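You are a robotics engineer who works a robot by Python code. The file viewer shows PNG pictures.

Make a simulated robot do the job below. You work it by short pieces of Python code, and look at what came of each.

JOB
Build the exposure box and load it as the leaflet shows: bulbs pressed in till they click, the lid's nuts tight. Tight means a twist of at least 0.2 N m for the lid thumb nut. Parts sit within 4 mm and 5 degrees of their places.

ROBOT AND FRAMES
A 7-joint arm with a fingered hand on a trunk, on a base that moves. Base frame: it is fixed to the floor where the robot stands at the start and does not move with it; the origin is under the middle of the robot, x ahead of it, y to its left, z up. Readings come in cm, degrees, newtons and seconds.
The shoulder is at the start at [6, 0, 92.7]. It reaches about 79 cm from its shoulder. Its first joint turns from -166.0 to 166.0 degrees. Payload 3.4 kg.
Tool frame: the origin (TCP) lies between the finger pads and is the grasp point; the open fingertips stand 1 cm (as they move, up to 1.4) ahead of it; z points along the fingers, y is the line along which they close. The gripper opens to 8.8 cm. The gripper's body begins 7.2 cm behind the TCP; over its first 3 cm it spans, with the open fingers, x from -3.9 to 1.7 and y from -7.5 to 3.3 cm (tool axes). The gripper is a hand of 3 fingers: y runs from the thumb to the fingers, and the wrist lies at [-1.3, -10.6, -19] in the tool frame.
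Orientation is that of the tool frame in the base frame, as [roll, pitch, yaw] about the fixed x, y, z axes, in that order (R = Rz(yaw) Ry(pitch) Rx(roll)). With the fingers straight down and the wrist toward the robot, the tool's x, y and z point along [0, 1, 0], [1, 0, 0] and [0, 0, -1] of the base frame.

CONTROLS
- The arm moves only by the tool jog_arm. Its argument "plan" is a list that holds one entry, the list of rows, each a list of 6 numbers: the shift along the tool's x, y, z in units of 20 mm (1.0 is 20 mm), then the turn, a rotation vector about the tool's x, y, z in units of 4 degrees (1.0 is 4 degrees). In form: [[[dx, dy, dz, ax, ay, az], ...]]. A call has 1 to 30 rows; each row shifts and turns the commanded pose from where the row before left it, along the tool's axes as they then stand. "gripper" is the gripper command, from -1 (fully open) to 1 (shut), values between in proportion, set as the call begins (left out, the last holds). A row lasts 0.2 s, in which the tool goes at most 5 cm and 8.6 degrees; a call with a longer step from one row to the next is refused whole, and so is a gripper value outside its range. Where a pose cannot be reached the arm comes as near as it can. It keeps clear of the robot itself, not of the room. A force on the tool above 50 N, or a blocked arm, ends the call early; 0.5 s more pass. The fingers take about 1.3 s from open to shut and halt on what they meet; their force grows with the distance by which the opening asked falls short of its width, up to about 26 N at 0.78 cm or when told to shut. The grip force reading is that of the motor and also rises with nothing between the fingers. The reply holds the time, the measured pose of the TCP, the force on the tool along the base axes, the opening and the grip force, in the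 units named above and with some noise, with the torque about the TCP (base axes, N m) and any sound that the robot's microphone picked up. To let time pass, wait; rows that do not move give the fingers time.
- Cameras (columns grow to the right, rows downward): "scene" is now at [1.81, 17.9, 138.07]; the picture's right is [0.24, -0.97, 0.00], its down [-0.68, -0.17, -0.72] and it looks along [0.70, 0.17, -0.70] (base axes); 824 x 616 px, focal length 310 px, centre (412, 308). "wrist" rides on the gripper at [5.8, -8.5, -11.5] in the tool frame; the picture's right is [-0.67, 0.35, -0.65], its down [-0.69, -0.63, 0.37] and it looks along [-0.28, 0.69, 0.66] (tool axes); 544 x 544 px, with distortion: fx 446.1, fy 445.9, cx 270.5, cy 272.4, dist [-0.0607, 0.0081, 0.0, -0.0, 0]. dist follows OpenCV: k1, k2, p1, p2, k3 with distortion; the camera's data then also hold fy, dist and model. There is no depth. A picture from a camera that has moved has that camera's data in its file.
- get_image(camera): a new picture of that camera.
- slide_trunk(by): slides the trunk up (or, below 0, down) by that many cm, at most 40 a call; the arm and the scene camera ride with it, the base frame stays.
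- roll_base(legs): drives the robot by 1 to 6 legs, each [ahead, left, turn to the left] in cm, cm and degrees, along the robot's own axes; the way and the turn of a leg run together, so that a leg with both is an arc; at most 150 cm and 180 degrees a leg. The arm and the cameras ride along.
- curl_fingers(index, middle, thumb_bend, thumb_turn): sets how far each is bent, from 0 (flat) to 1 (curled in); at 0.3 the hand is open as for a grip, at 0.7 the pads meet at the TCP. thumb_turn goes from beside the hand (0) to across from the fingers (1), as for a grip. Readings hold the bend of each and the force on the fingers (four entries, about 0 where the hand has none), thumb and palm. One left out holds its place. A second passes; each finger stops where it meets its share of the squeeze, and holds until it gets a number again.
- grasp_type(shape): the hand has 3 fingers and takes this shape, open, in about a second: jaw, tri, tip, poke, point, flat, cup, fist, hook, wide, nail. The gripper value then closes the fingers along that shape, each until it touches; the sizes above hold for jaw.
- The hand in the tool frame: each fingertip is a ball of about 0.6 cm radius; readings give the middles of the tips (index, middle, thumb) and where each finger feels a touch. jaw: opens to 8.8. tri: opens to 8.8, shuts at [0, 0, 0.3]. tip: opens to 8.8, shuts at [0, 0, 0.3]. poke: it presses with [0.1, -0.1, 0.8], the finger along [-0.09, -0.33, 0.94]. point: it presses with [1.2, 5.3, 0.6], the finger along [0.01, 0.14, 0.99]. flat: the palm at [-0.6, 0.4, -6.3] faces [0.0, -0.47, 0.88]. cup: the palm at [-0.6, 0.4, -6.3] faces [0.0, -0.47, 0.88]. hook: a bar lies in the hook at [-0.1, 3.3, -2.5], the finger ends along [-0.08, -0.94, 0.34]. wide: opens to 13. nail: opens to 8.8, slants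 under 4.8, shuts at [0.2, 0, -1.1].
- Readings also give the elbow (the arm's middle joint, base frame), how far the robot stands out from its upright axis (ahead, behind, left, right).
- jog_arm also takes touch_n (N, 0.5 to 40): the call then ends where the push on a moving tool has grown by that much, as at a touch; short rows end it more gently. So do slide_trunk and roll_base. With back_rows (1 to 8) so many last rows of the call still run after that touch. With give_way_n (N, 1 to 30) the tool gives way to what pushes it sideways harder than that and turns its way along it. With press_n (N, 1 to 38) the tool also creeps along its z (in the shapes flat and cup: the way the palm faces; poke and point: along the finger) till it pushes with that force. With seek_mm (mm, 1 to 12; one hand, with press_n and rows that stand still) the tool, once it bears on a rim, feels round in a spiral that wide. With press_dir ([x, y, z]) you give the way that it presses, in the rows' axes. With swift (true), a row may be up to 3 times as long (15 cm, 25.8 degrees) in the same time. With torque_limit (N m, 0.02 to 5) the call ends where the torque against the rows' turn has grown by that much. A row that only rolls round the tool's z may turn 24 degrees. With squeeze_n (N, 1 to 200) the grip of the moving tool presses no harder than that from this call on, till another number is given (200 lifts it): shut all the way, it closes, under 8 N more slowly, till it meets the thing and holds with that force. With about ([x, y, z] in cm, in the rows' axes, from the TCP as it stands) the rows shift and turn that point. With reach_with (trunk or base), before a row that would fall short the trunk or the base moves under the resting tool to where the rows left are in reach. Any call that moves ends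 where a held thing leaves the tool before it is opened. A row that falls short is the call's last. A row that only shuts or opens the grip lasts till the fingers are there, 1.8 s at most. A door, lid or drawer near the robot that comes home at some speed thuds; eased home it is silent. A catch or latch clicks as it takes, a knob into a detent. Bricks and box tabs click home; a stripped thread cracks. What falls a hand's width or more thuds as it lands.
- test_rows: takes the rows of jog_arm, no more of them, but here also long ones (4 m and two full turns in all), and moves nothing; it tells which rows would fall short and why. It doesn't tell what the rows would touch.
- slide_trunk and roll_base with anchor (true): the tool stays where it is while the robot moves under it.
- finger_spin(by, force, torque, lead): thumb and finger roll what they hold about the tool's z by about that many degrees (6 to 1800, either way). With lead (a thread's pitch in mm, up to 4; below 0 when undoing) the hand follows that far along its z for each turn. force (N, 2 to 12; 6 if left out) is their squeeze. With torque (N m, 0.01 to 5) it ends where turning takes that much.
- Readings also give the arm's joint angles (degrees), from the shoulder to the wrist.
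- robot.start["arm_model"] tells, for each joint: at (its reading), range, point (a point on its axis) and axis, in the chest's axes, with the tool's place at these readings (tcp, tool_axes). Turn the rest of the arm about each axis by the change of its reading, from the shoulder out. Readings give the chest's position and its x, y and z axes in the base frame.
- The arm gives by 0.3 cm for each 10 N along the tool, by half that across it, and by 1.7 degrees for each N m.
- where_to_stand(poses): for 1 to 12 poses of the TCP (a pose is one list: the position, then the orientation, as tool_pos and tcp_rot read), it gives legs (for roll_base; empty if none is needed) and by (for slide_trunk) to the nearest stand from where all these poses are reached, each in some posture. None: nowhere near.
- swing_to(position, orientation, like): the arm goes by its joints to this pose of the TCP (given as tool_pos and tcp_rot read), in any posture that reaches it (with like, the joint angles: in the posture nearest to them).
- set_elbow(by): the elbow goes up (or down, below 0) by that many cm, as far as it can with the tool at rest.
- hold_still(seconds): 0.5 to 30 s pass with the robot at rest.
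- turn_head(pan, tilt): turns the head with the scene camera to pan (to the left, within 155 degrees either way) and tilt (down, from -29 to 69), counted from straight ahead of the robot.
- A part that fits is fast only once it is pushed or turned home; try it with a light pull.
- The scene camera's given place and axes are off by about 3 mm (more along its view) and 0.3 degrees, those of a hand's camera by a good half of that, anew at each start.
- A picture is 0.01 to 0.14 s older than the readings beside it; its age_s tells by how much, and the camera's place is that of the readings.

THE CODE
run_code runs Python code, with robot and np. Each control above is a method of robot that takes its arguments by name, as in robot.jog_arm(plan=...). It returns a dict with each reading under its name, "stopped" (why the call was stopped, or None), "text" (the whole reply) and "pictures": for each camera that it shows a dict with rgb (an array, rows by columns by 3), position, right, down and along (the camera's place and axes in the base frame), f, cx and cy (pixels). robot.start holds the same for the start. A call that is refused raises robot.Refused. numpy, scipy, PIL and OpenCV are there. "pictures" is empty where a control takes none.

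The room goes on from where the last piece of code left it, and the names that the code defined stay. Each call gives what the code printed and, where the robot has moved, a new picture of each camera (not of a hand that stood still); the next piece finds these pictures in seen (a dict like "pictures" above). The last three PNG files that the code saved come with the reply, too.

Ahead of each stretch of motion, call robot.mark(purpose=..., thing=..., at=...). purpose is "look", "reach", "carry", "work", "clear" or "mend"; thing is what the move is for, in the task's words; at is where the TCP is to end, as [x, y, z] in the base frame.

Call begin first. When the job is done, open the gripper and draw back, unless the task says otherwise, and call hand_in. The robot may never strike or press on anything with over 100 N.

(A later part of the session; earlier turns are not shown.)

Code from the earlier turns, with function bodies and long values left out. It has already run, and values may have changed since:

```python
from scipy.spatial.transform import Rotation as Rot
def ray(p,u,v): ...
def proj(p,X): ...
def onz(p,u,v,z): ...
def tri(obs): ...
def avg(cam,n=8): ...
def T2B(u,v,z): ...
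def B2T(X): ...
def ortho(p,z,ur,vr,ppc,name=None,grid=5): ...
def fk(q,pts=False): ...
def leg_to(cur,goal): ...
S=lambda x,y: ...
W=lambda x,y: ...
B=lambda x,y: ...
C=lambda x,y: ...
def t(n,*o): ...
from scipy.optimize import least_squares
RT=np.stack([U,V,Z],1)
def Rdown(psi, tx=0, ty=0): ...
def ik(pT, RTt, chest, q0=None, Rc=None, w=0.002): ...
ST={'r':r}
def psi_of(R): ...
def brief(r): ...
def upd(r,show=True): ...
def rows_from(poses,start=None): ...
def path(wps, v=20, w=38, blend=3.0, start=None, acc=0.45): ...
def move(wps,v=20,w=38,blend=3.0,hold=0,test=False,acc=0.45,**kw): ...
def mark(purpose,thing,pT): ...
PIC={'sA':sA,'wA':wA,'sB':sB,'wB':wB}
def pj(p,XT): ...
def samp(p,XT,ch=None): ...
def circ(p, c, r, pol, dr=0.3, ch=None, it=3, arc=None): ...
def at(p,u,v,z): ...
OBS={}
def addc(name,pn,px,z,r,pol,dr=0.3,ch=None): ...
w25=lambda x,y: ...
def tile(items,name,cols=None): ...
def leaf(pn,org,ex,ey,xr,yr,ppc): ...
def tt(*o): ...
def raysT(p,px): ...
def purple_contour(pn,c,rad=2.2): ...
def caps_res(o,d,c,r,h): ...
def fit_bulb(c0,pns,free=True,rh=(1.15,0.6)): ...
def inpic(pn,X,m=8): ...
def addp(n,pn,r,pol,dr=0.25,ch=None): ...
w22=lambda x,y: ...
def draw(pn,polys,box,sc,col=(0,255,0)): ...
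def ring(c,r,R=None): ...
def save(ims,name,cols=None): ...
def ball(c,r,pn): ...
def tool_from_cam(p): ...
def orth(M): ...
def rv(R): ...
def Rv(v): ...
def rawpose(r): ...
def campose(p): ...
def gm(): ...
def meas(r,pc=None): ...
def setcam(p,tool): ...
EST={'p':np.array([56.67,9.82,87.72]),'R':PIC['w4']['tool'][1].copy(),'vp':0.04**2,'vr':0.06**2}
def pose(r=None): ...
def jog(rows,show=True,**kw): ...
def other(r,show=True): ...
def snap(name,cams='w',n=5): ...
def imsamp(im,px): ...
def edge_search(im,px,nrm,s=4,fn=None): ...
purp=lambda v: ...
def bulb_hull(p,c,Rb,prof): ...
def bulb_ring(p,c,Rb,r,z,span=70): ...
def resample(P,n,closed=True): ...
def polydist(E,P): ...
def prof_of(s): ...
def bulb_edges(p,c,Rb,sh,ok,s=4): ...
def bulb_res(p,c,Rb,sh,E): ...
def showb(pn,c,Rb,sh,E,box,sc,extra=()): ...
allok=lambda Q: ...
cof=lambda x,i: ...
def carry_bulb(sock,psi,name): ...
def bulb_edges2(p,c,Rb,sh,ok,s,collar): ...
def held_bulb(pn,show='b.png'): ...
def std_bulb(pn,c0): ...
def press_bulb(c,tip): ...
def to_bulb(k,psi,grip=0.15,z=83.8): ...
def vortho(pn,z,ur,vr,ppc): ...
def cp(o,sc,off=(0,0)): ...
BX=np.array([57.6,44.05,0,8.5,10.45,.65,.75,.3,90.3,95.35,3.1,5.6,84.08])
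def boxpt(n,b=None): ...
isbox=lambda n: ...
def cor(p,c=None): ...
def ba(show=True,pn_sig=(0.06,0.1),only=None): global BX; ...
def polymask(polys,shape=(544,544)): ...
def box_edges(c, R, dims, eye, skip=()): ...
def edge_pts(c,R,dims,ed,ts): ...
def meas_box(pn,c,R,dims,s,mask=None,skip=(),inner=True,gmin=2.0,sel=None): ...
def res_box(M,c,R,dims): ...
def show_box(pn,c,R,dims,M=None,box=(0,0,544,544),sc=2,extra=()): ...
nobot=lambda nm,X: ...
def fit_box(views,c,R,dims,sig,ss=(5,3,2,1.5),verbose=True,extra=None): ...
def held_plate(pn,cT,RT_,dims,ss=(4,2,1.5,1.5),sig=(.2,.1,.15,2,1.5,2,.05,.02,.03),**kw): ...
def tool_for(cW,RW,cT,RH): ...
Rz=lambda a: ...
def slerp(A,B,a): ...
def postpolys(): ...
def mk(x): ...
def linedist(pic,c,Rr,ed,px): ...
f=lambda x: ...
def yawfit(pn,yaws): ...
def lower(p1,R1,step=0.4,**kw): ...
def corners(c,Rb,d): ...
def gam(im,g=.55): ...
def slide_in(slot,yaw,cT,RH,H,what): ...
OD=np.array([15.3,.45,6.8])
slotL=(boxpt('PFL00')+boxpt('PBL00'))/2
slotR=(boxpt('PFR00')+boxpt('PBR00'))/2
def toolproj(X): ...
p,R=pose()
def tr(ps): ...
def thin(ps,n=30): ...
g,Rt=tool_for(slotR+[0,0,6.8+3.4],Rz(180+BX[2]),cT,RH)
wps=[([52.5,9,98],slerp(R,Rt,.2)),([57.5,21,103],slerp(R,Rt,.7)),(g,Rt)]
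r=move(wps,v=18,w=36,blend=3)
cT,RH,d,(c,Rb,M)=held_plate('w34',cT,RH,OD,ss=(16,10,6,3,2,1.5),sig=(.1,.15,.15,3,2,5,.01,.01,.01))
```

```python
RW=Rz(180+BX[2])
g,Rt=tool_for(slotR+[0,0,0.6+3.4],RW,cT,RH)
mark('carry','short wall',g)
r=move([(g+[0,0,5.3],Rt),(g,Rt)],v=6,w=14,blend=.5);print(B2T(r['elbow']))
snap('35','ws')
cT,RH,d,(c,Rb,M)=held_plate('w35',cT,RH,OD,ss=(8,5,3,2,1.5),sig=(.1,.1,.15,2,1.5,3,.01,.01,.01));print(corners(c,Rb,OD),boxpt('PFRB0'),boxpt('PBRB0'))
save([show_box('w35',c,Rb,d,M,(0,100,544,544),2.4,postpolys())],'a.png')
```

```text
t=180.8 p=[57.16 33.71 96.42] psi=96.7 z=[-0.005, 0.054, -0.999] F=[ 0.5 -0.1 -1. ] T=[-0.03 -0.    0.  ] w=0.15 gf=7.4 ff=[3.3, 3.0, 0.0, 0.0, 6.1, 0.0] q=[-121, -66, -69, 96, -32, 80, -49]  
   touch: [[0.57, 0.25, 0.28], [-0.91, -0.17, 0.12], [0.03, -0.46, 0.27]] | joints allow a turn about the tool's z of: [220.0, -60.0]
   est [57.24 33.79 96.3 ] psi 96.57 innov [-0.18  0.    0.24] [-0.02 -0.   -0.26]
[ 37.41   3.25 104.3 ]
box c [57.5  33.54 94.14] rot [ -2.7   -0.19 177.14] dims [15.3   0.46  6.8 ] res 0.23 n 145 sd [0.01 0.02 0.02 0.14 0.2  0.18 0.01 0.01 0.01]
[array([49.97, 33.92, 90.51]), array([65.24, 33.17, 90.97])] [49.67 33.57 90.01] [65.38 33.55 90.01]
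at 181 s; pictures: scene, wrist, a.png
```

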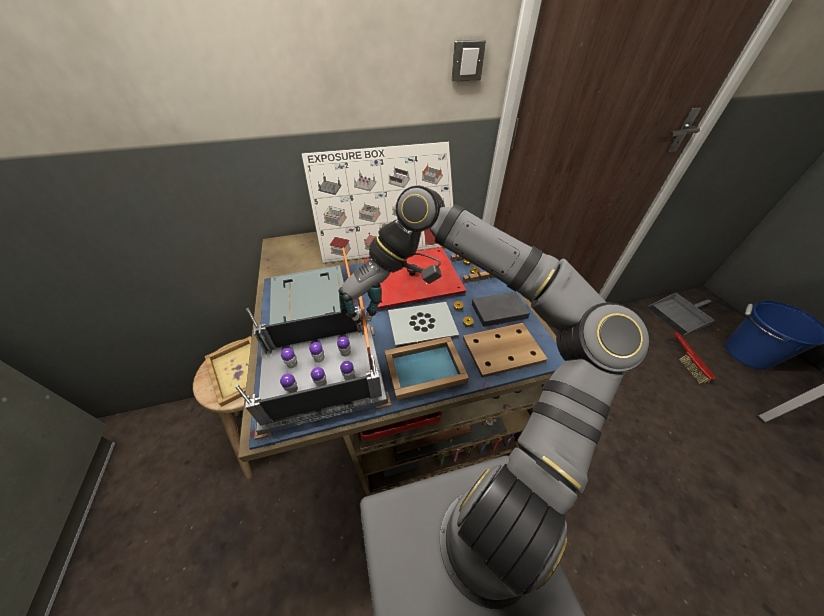

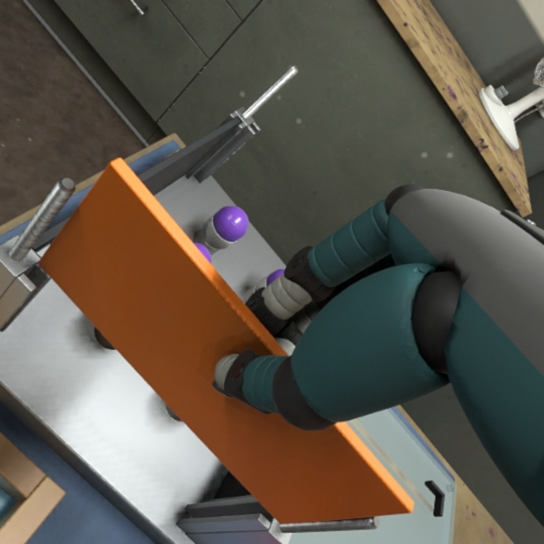

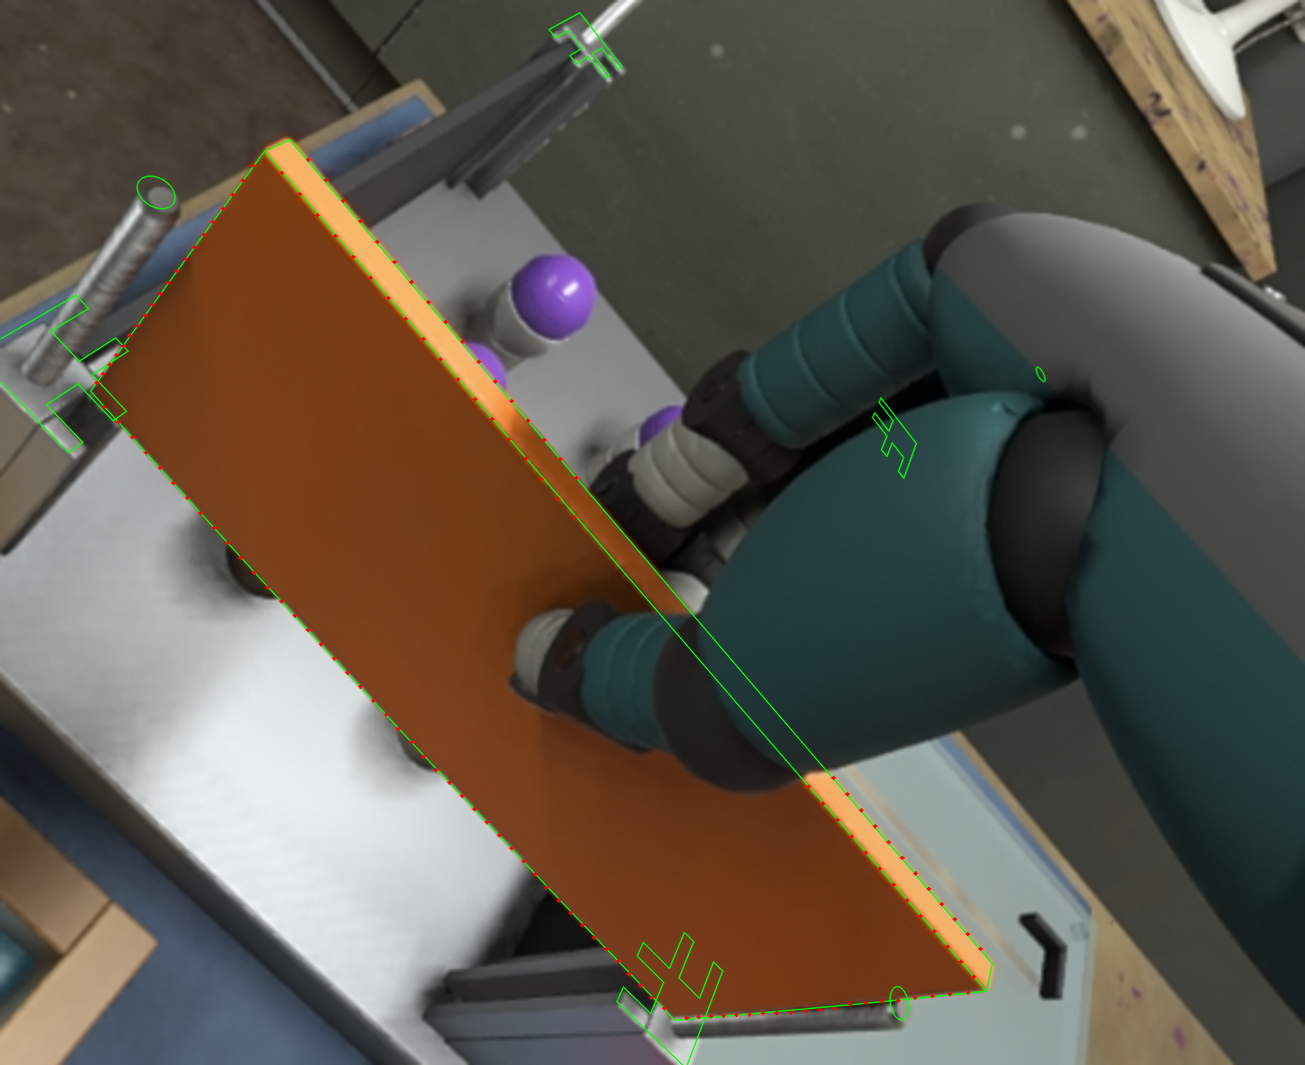

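```python
def rodpt(k,z): x=boxpt('rod'+k);return np.r_[x[:2],z]
def localize(pn,pts,sp=0.12,sr=0.1,apply=True):
    # pts: list of (3D point, pixel); corrects the tool pose of that picture (and the running estimate)
    P=PIC[pn];pt,Rt=P['tool'];X=np.array([a for a,b in pts]);px=np.array([b for a,b in pts],float)
    def f(x):
        q=dict(P);q.pop('dp',None);setcam(q,(pt+x[:3],Rv(x[3:])@Rt));return np.r_[((np.atleast_2d(pj(cor(q),X))-px)/0.7).ravel(),x[:3]/sp,x[3:]/sr]
    so=least_squares(f,np.zeros(6));x=so.x;print('loc',x,'res',so.fun[:-6]*.7)
    if apply:
        P.pop('dp',None);setcam(P,(pt+x[:3],Rv(x[3:])@Rt));EST.update(p=EST['p']+x[:3],R=Rv(x[3:])@EST['R'],vp=0.02**2,vr=0.04**2)
save([draw('w35',[[boxpt('rodFR')],[rodpt('FR',90)]]+postpolys()[2:3],(0,160,100,300),5),draw('w35',[[boxpt('rodFL')],[rodpt('FL',90)]],(220,55,310,140),6),draw('w35',[[boxpt('rodBR')],[rodpt('BR',90)]],(245,495,390,544),6)],'a.png',2)
r=other(robot.hold_still(seconds=1.0));snap('36','w')
cT,RH,d,(c,Rb,M)=held_plate('w36',cT,RH,OD,ss=(8,5,3,2,1.5),sig=(.1,.1,.15,2,1.5,3,.01,.01,.01));print(corners(c,Rb,OD))
```

```text
t=181.8 p=[57.16 33.73 96.43] psi=96.7 z=[-0.005, 0.054, -0.999] F=[-0.1  0.9 -1.3] T=[0.02 0.   0.  ] w=0.15 gf=7.5 ff=[3.2, 2.9, 0.0, 0.1, 6.2, 0.0] q=[-121, -66, -69, 96, -32, 80, -49]  
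   mean force: [-0.31, -0.1, -0.94] | touch: [[0.66, 0.19, 0.3], [-0.86, -0.06, 0.25], [0.01, -0.38, 0.2]]
box c [57.5  33.54 94.14] rot [ -2.8   -0.19 177.09] dims [15.3   0.46  6.8 ] res 0.24 n 145 sd [0.01 0.02 0.02 0.14 0.2  0.18 0.01 0.01 0.01]
[array([49.97, 33.93, 90.5 ]), array([65.25, 33.16, 90.98])]
at 182 s; pictures: scene, wrist, a.png
```

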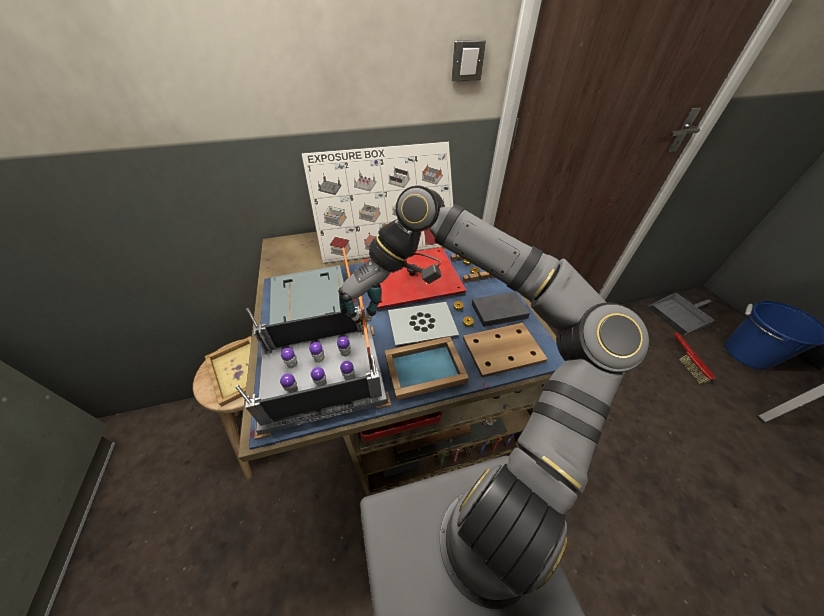

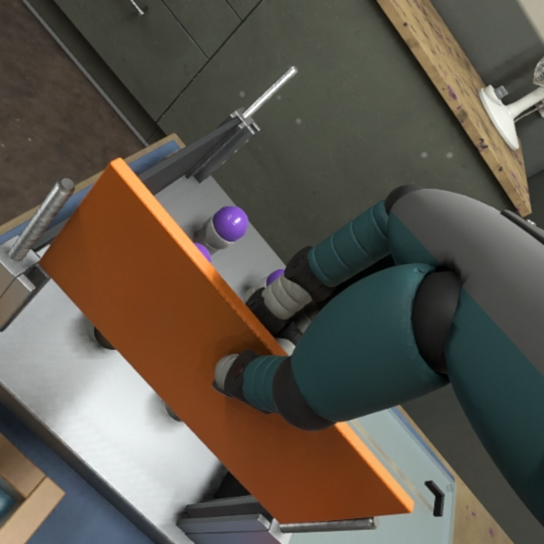

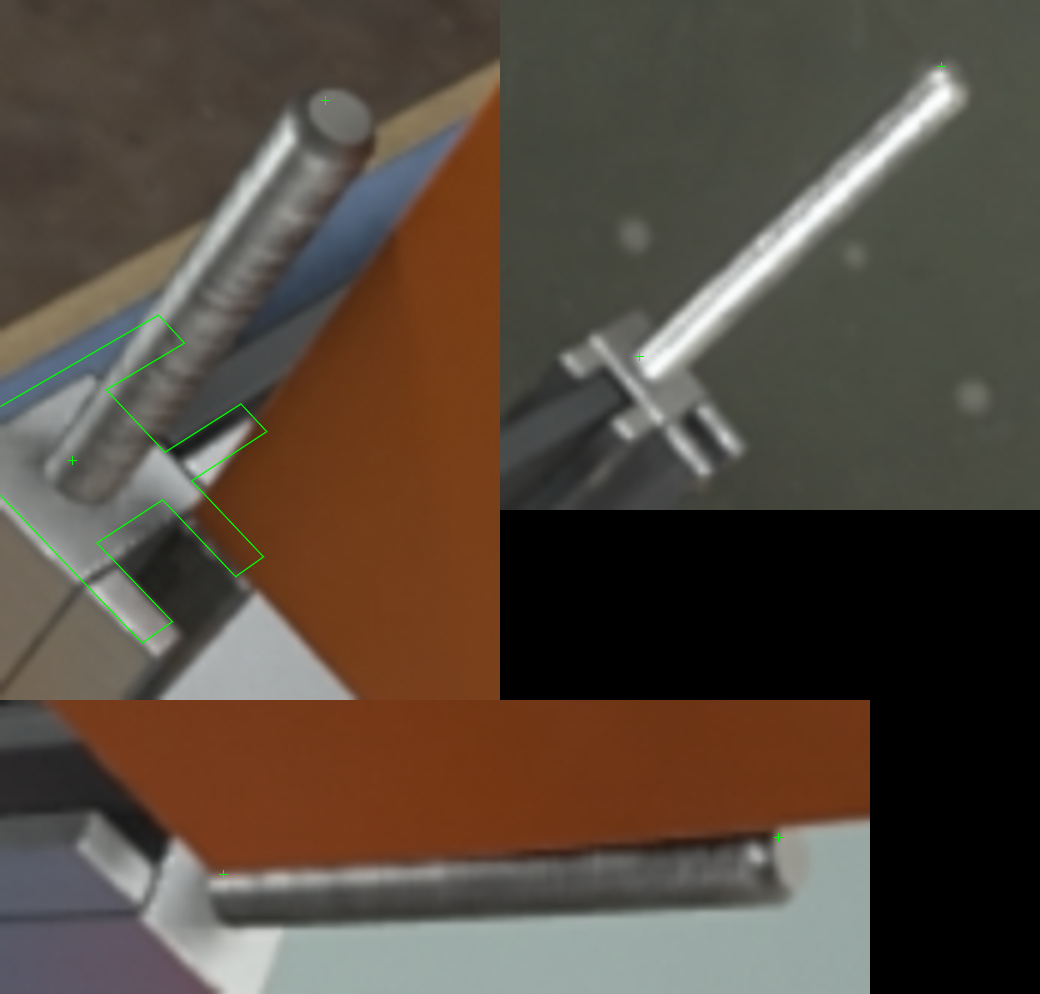

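```python
fa=cp((0,160),5);fb=cp((220,55),6,(500,0));fc=cp((245,495),6,(0,700))
pts=[(boxpt('rodFR'),fa(338,118)),(rodpt('FR',90),fa(83,476)),(boxpt('PFRBA'),fa(83,583)),(boxpt('PFRLA'),fa(158,658)),(boxpt('PFRLa'),fa(180,636)),(boxpt('rodFL'),fb(950,80)),(rodpt('FL',90),fb(648,364)),(boxpt('rodBR'),fc(791,862)),(rodpt('BR',90),fc(226,891)),(boxpt('PBRLA'),fc(77,843)),(boxpt('PBRBA'),fc(143,912))]
localize('w36',pts)
for n,(X,px) in zip(['rodFR',None,'PFRBA','PFRLA','PFRLa','rodFL',None,'rodBR',None,'PBRLA','PBRBA'],pts):
    if n: OBS[(n,'w35')]=px
p,R=pose();print(corners(p+R@cT,R@RH,OD))
r=slide_in(slotR,180+BX[2],cT,RH,6.8,'short wall');print(B2T(r['elbow']))
snap('37','ws')
cT2,RH2,d,(c,Rb,M)=held_plate('w37',cT,RH,OD,ss=(10,6,3,2,1.5),sig=(.1,.1,.15,2,2,2,.01,.01,.01));print(corners(c,Rb,OD))
```

```text
loc [-0.15  0.02  0.03 -0.06 -0.06  0.06] res [ 0.27  0.59  0.12 -0.13 -1.14 -0.87 -0.9   0.01  0.68  0.1   0.08 -0.09 -0.03  0.47 -0.94 -1.07  0.69 -0.47  0.44  0.94  0.86  0.48]
[array([49.83, 33.94, 90.52]), array([65.1 , 33.19, 91.02])]
t=183.3 p=[57.47 33.72 95.6 ] psi=99.4 z=[-0.038, 0.048, -0.998] F=[-0.  -0.1 -0.1] T=[-0.01 -0.04 -0.03] w=0.21 gf=7.5 ff=[3.5, 2.9, 0.1, 0.0, 6.4, 0.0] q=[-124, -68, -70, 94, -33, 83, -50] 
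   STOP: stopped in row 5: the force on the tool changed by as much as was asked; the commanded pose now lies on the row's line, as far along as the tool got 
   touch: [[0.67, 0.19, 0.27], [-0.76, -0.06, 0.21], [-0.02, -0.35, 0.24]] | joints allow a turn about the tool's z of: [220.0, -60.0] | stopped in row 5: the force on the tool changed by as much as was asked; the commanded pose now lies on the row's line, as far along as the tool got
   est [57.38 33.74 95.63] psi 99.40 innov [ 0.07 -0.06  7.26] [ 0.06 -0.07 -0.12]
[ 38.21   4.09 103.49]
box c [57.67 33.31 93.8 ] rot [   0.88    1.74 -178.6 ] dims [15.3   0.46  6.8 ] res 0.20 n 139 sd [0.02 0.02 0.03 0.15 0.22 0.19 0.01 0.01 0.01]
[array([50.05, 33.19, 90.32]), array([65.35, 33.56, 90.48])]
at 183 s; pictures: scene, wrist
```

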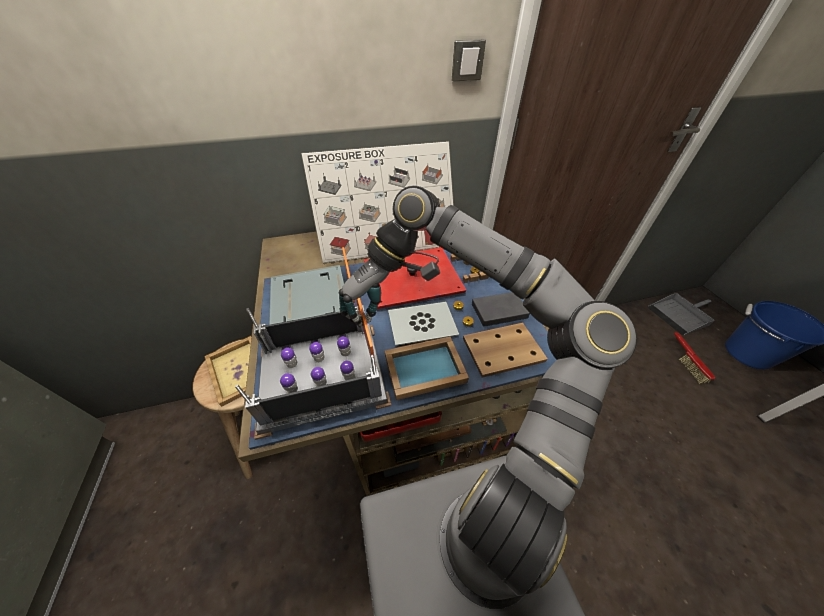

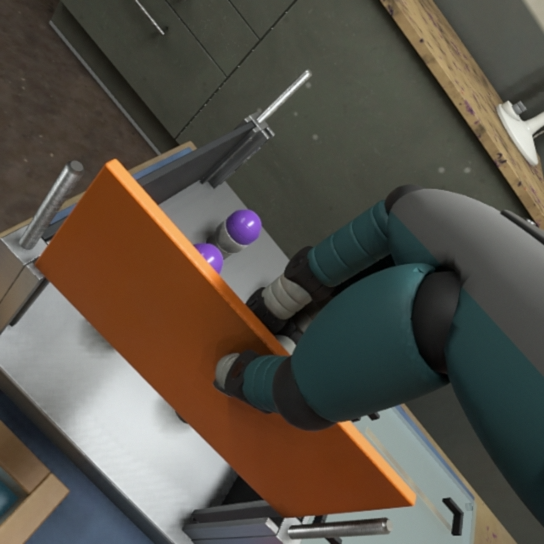

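```python
save([show_box('w37',c,Rb,d,None,(0,150,120,310),5,postpolys()),show_box('w37',c,Rb,d,None,(220,60,320,150),6,postpolys()),show_box('w37',c,Rb,d,None,(245,470,430,544),6,postpolys())],'a.png',2)
tile([('w37',(0,220,80,300),8),('w37',(245,490,325,544),8),('s37',(345,305,395,395),8)],'b.png',2)
```

```text
at 183 s; pictures: a.png, b.png
```

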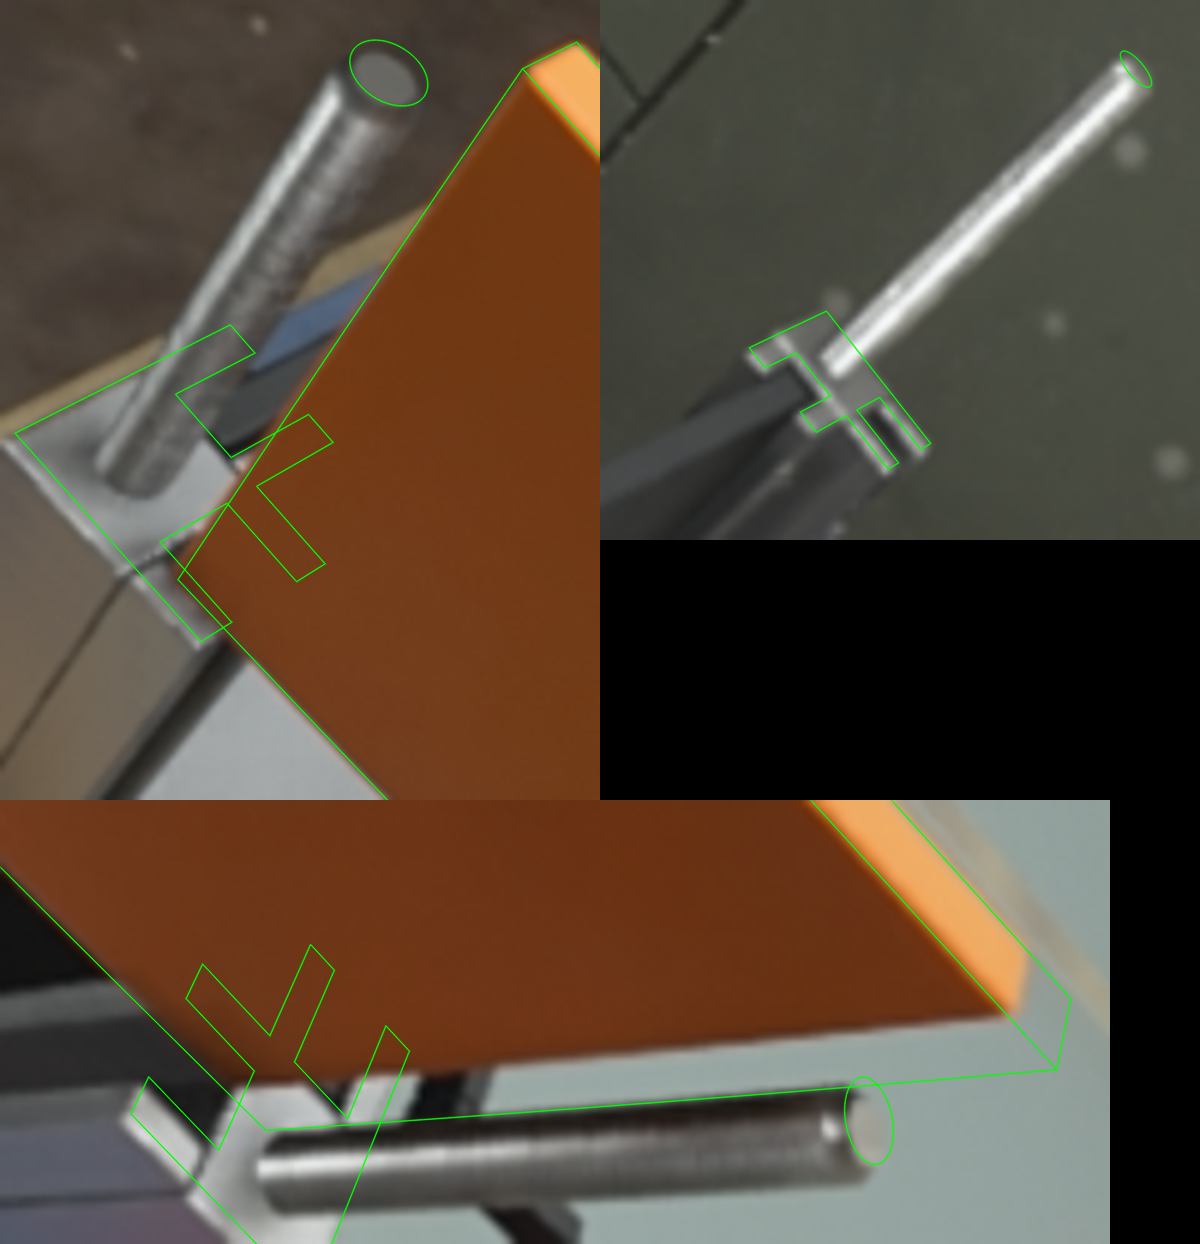

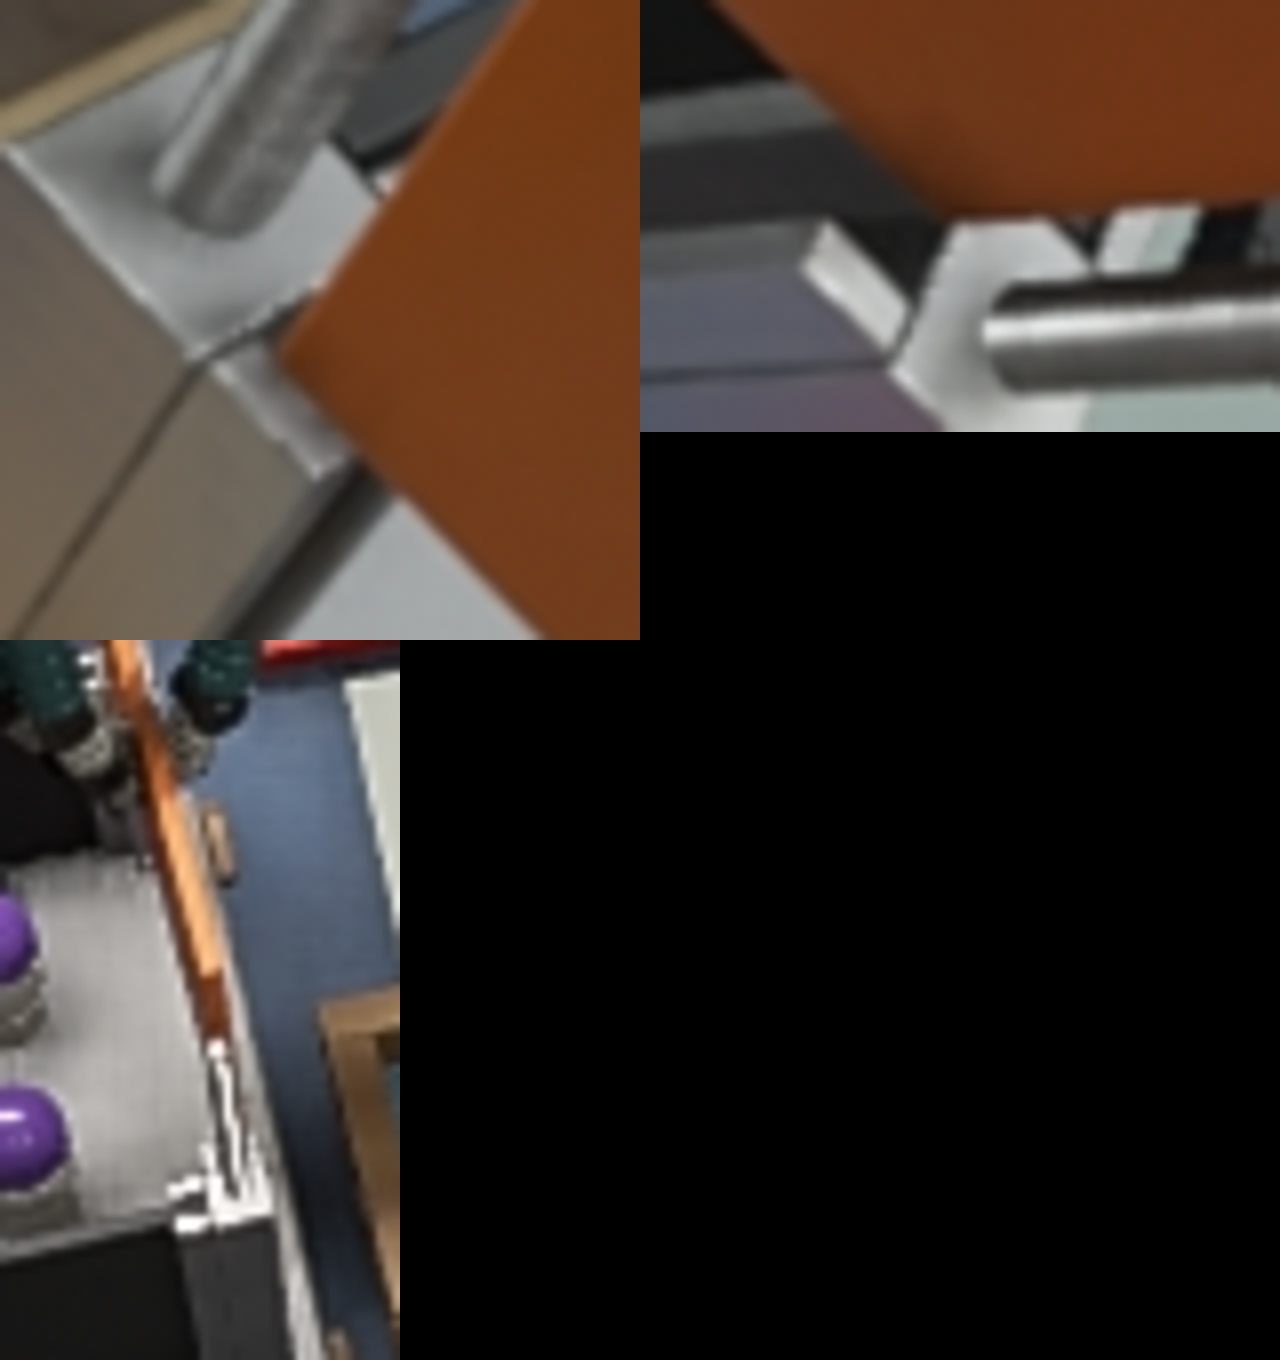

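```python
def orange(pn):
    im=PIC[pn]['rgb'].astype(float);sat=(im[...,0]-im[...,2])/(im[...,0]+im[...,2]+10);m=np.clip((sat-.2)/.15,0,1)
    PIC[pn]['gam']=np.stack([np.clip((im[...,0]-im[...,2]),0,90)*1.5,0.6*im[...,1]*m,0*sat],-1)
fa=cp((0,150),5);fb=cp((220,60),6,(600,0));fc=cp((245,470),6,(0,800));fd=cp((0,220),8);fe=cp((245,490),8,(640,0))
pts=[(boxpt('rodFR'),fa(384,80)),(boxpt('PFRAA'),fd(2,147)),(boxpt('PFRBA'),fd(188,365)),(boxpt('PFRLA'),fd(316,478)),(boxpt('rodFL'),fb(1135,75)),(rodpt('FL',90),fb(833,365)),(boxpt('rodBR'),fc(873,1128)),(boxpt('PBRLA'),fe(802,265)),(boxpt('PBRLa'),fe(827,222)),(boxpt('PBRBA'),fe(888,370))]
localize('w37',pts)
orange('w37');orange('w36')
held_plate('w36',cT,RH,OD,ss=(8,5,3,2,1.5),sig=(.1,.1,.15,2,1.5,3,.01,.01,.01))
cT2,RH2,d,(c,Rb,M)=held_plate('w37',cT,RH,OD,ss=(10,6,3,2,1.5),sig=(.1,.1,.15,2,2,2,.01,.01,.01));print(corners(c,Rb,OD),boxpt('PFRB0'),boxpt('PBRB0'))
save([show_box('w37',c,Rb,d,M,(0,130,450,544),2.6,postpolys())],'a.png')
```

```text
loc [-0.02  0.07  0.04  0.02 -0.03 -0.04] res [-0.67  0.41  1.14 -0.13  0.6  -1.91 -0.82  0.23 -0.61 -0.33 -0.32  0.3  -1.71  0.61  0.53  0.8   0.37 -0.02  1.64 -0.05]
box c [57.35 33.57 94.17] rot [ -2.85  -0.2  177.18] dims [15.3   0.46  6.8 ] res 0.18 n 145 sd [0.01 0.02 0.02 0.13 0.2  0.18 0.01 0.01 0.01]
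box c [57.54 33.61 93.54] rot [   0.12    0.44 -178.14] dims [15.3   0.46  6.8 ] res 0.17 n 143 sd [0.01 0.02 0.02 0.13 0.2  0.17 0.01 0.01 0.01]
[array([49.9 , 33.38, 90.13]), array([65.19, 33.88, 90.15])] [49.67 33.57 90.01] [65.38 33.55 90.01]
at 183 s; pictures: a.png
```

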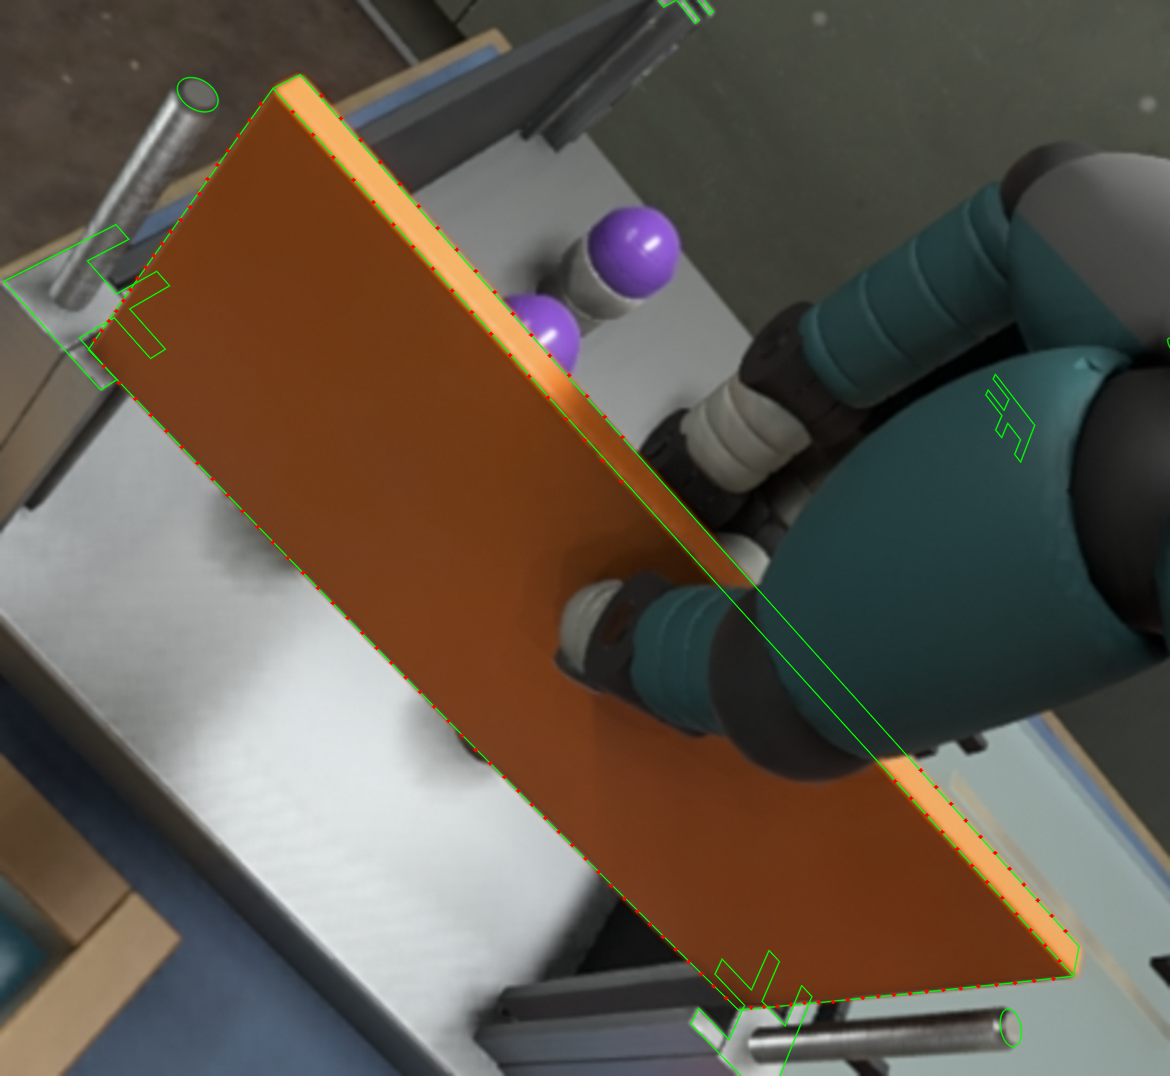

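```python
cT,RH=cT2,RH2;p,R=pose()
cT=cT+R.T@np.array([0,0.08,-0.13])
g,Rt=tool_for(slotR+[0,0,0.22+3.4],Rz(180+BX[2]),cT,RH)
mark('mend','short wall',g)
jog(rows_from([(p+[0,0,.2],R),((p+g)/2+[0,0,.1],slerp(R,Rt,.5)),(g,Rt)]))
snap('38','w');orange('w38')
cT2,RH2,d,(c,Rb,M)=held_plate('w38',cT,RH,OD,ss=(10,6,3,2,1.5),sig=(.1,.1,.15,2,2,2,.01,.01,.01));print(corners(c+[0,.08,-.13],Rb,OD))
save([show_box('w38',c,Rb,d,None,(0,210,90,310),7,postpolys()),show_box('w38',c,Rb,d,None,(235,474,335,544),7,postpolys())],'a.png',2)
```

```text
t=184.2 p=[57.54 33.62 95.85] psi=97.4 z=[-0.037, 0.041, -0.998] F=[ 0.7  0.5 -0.6] T=[ 0.01 -0.01  0.03] w=0.21 gf=7.8 ff=[3.5, 3.0, 0.0, 0.1, 6.3, 0.0] q=[-123, -66, -71, 94, -32, 82, -50]  
   touch: [[0.62, 0.14, 0.22], [-0.81, -0.02, 0.23], [0.02, -0.43, 0.15]] | joints allow a turn about the tool's z of: [220.0, -60.0]
   est [57.36 33.69 95.89] psi 97.41 innov [ 0.13 -0.06  0.02] [ 0.19  0.1  -0.02]
box c [57.53 33.46 93.76] rot [ -0.11   0.38 179.69] dims [15.3   0.46  6.8 ] res 0.17 n 143 sd [0.01 0.02 0.02 0.13 0.19 0.17 0.01 0.01 0.01]
[array([49.88, 33.57, 90.22]), array([65.18, 33.48, 90.24])]
at 184 s; pictures: scene, wrist, a.png
```

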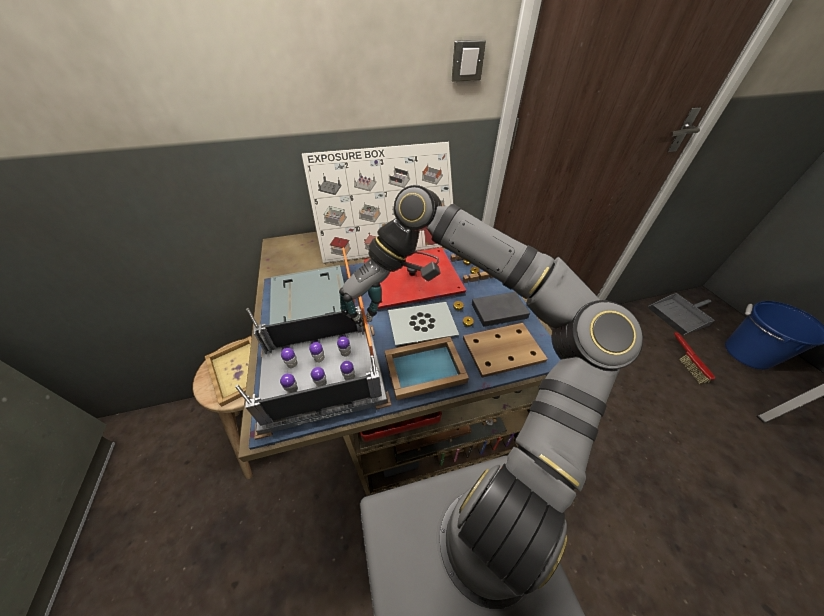

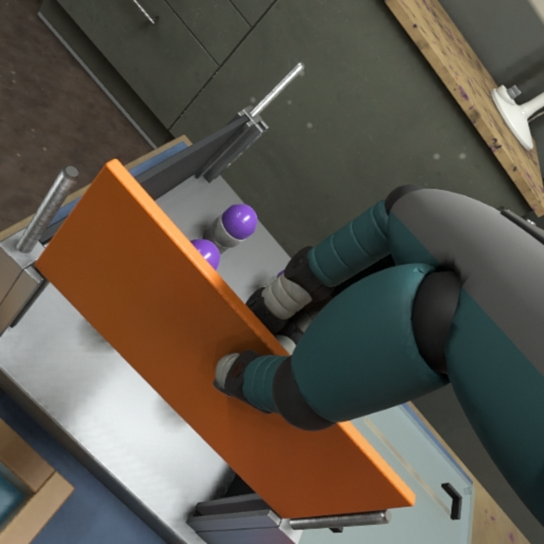

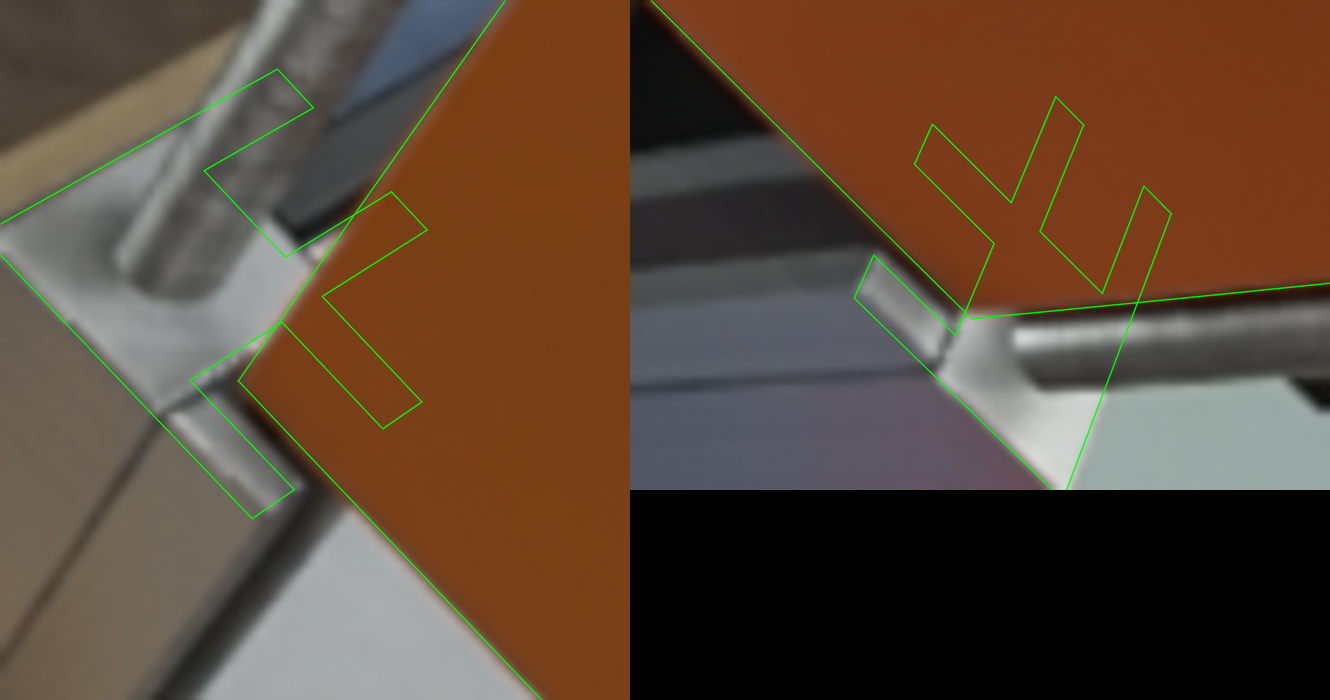

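```python
p,R=pose();g=p+[0,0.085,0];Rt=Rz(0.15)@R
mark('carry','short wall',g-[0,0,7.2])
r=jog(rows_from([(g,Rt)]+[(g-[0,0,z],Rt) for z in (.15,.35,.6,1.0)]+[(g-[0,0,z],Rt) for z in np.arange(1.5,7.8,.5)]),touch_n=3);print(B2T(r['elbow']))
snap('39','ws');orange('w39')
cT2,RH2,d,(c,Rb,M)=held_plate('w39',cT,RH,OD,ss=(10,6,3,2,1.5),sig=(.1,.1,.15,2,2,2,.01,.01,.01));print(corners(c,Rb,OD))
```

```text
t=188.7 p=[57.56 33.65 88.58] psi=97.4 z=[-0.037, 0.041, -0.998] F=[-0.4 -0.9 -0.1] T=[0.01 0.01 0.  ] w=0.21 gf=7.7 ff=[3.6, 2.3, 0.0, 0.0, 6.9, 0.1] q=[-120, -68, -79, 104, -33, 72, -54] 
   STOP: stopped in row 18: the force on the tool changed by as much as was asked; the commanded pose now lies on the row's line, as far along as the tool got 
   touch: [[0.56, 0.14, 0.34], [-0.74, 0.04, 0.24], [0.0, -0.42, 0.26]] | joints allow a turn about the tool's z of: [260.0, -90.0] | stopped in row 18: the force on the tool changed by as much as was asked; the commanded pose now lies on the row's line, as far along as the tool got
   est [57.52 33.71 88.64] psi 97.36 innov [ 0.16 -0.06  0.24] [0.15 0.02 0.2 ]
[ 37.31   2.41 103.19]
box c [57.44 33.43 86.56] rot [ -0.39  -0.12 179.76] dims [15.3   0.46  6.8 ] res 0.23 n 135 sd [0.02 0.02 0.03 0.13 0.24 0.2  0.01 0.01 0.01]
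[array([49.8 , 33.47, 83.13]), array([65.1, 33.4, 83.2])]
at 189 s; pictures: scene, wrist
```

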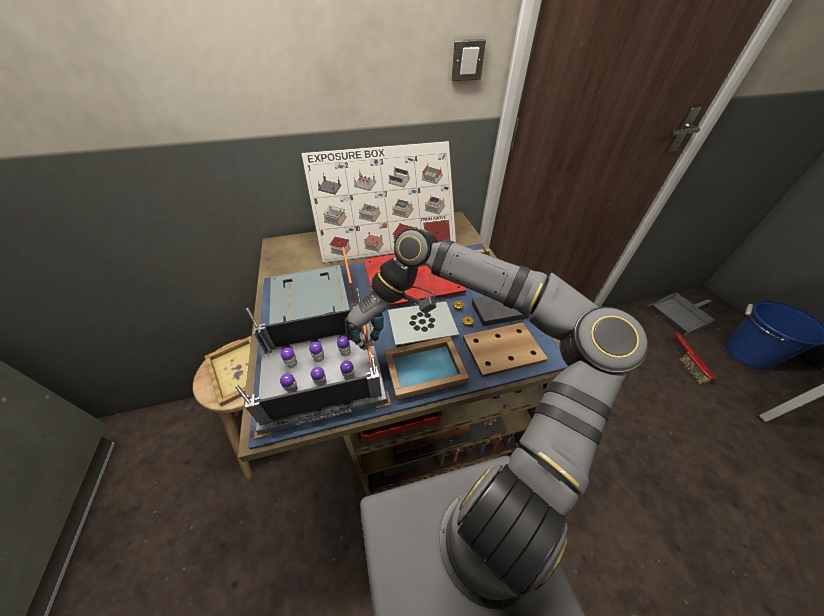

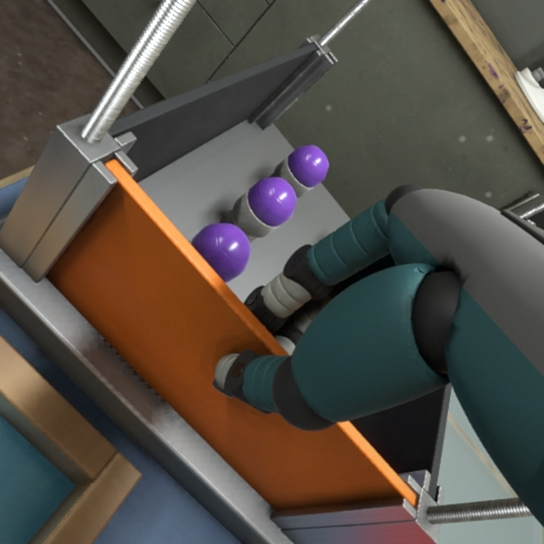

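```python
def baseRPY(R): return [float(x) for x in Rot.from_matrix(RT@R).as_euler('xyz',degrees=True)]
p,R0=pose()
Rg=Rdown(90.3,0,-30);G=np.array([84.9,34.65,86.5]);pre=G-6*Rg[:,2]
up=np.array([58,33.7,99])
g,Rt=slotL+[0,0,12],Rdown(90,0,-30)
print(tr(thin(path([(up,R0),([72,34.5,99],slerp(R0,Rg,.6)),(pre,Rg),(G,Rg),(G+[0,0,6],Rg),([70,48,103],Rg),(g,Rt),(g-[0,0,13.7],Rt)],22,40,3))))
ch=B2T(ST['r']['chest position'])
q0,e=ik(up,R0,ch,np.array(ST['r']['joint angles']));q1,e1=ik(pre,Rg,ch,np.array([5,50,25,45,8,50,-95.]));print(q0,e,q1,e1)
for a in np.linspace(0,1,11):
    pp,RR,P,A=fk(q0+(q1-q0)*a,True);print(round(a,1),pp+ch,RR[:,2],'wrist',P[5]+ch,'elbow',P[3]+ch)
```

```text
every row is in reach
[-124.41  -60.07  -71.2    88.02  -26.6    84.25  -51.13] 0.0004796558432384059 [  14.22   44.7    32.64   57.1    15.98   53.48 -102.73] 0.0007323043624992788
0.0 [58.  33.7 99. ] [-0.04  0.04 -1.  ] wrist [ 61.31  22.59 117.41] elbow [ 37.76   5.17 106.54]
0.1 [ 58.3   30.67 107.95] [ 0.24  0.06 -0.97] wrist [ 55.33  19.04 126.1 ] elbow [ 32.02   5.   110.75]
0.2 [ 56.98  30.32 115.07] [ 0.47 -0.01 -0.88] wrist [ 49.    19.83 132.39] elbow [ 26.99   7.17 114.19]
0.3 [ 55.88  32.69 119.46] [ 0.62 -0.1  -0.77] wrist [ 44.54  24.08 135.92] elbow [ 23.56  11.12 116.73]
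0.4 [ 56.41  36.75 120.64] [ 0.71 -0.19 -0.68] wrist [ 43.3   30.06 136.67] elbow [ 22.33  15.95 118.29]
0.5 [ 59.06  40.93 118.68] [ 0.74 -0.24 -0.63] wrist [ 45.53  35.76 134.93] elbow [ 23.42  20.62 118.87]
0.6 [ 63.4   43.8  114.17] [ 0.72 -0.27 -0.63] wrist [ 50.56  39.5  131.21] elbow [ 26.5   24.16 118.48]
0.7 [ 68.5   44.6  108.08] [ 0.68 -0.26 -0.69] wrist [ 57.14  40.23 126.13] elbow [ 30.88  25.86 117.19]
0.8 [ 73.5   43.22 101.62] [ 0.61 -0.21 -0.76] wrist [ 63.9   37.68 120.35] elbow [ 35.67  25.36 115.11]
0.9 [77.97 39.89 95.89] [ 0.54 -0.12 -0.83] wrist [ 69.66  32.08 114.42] elbow [ 39.92  22.7  112.37]
1.0 [81.9  34.63 91.7 ] [ 0.5   0.   -0.87] wrist [ 73.56  24.   108.75] elbow [ 42.84  18.3  109.09]
at 189 s; pictures: scene, wrist
```

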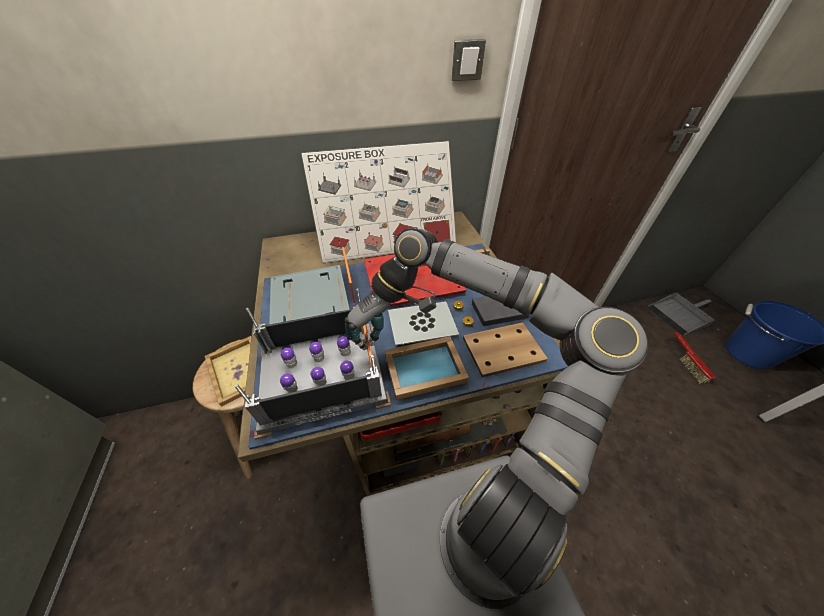

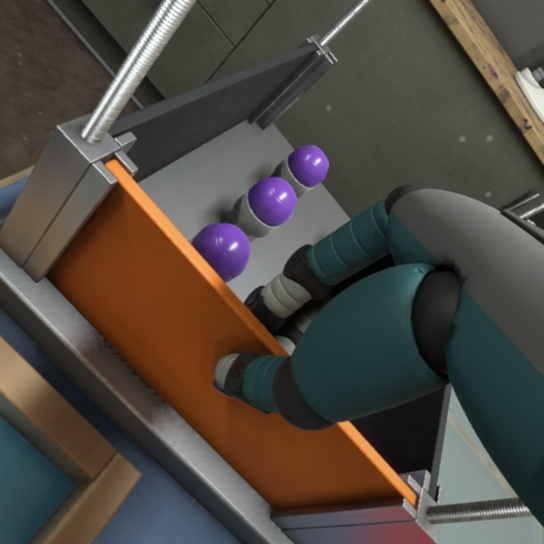

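```python
pre=G-4.5*Rg[:,2]
wps=[(p+[0,0,5],R0),([60,33.9,98.3],slerp(R0,Rg,.1)),([73,34.5,98.3],slerp(R0,Rg,.7)),(pre,Rg)]
mark('clear','short wall',p+[0,0,5]);jog([[0]*6]*2,gripper=0.3,show=False)
mark('reach','short wall',G)
r=move(wps,v=20,w=40,blend=2.5);print(B2T(r['elbow']))
snap('40','ws');orange('w40')
o2c,o2R,d,M2=fit_box([('w40',dict(inner=True))],[84.9,34.55,84.42],Rz(180.3),OD,[.2,.2,.05,1,.2,1,.05,.01,.01],ss=(8,5,3,2,1.5))
save([show_box('w40',o2c,o2R,d,M2[0],(0,0,544,544),2.2)],'a.png')
```

```text
t=193.5 p=[82.62 34.73 90.28] psi=90.6 z=[0.5, 0.008, -0.866] F=[ 0.3  0.1 -1.1] T=[-0.01  0.02 -0.01] w=2.95 gf=0.1 ff=[0.0, 0.0, 0.0, 0.1, 0.1, 0.0] q=[-152, -71, -92, 54, -49, 60, -78]  
   joints allow a turn about the tool's z of: [40.0, -10.0]
   est [82.63 34.7  90.3 ] psi 90.52 innov [-0.03  0.09 -0.15] [-0.31 -0.02 -0.19]
[ 45.64  12.8  101.03]
box c [85.04 34.47 84.49] rot [   0.12   -0.18 -179.6 ] dims [15.33  0.46  6.8 ] res 0.13 n 136 sd [0.03 0.03 0.04 0.15 0.14 0.11 0.04 0.01 0.01]
at 194 s; pictures: scene, wrist, a.png
```

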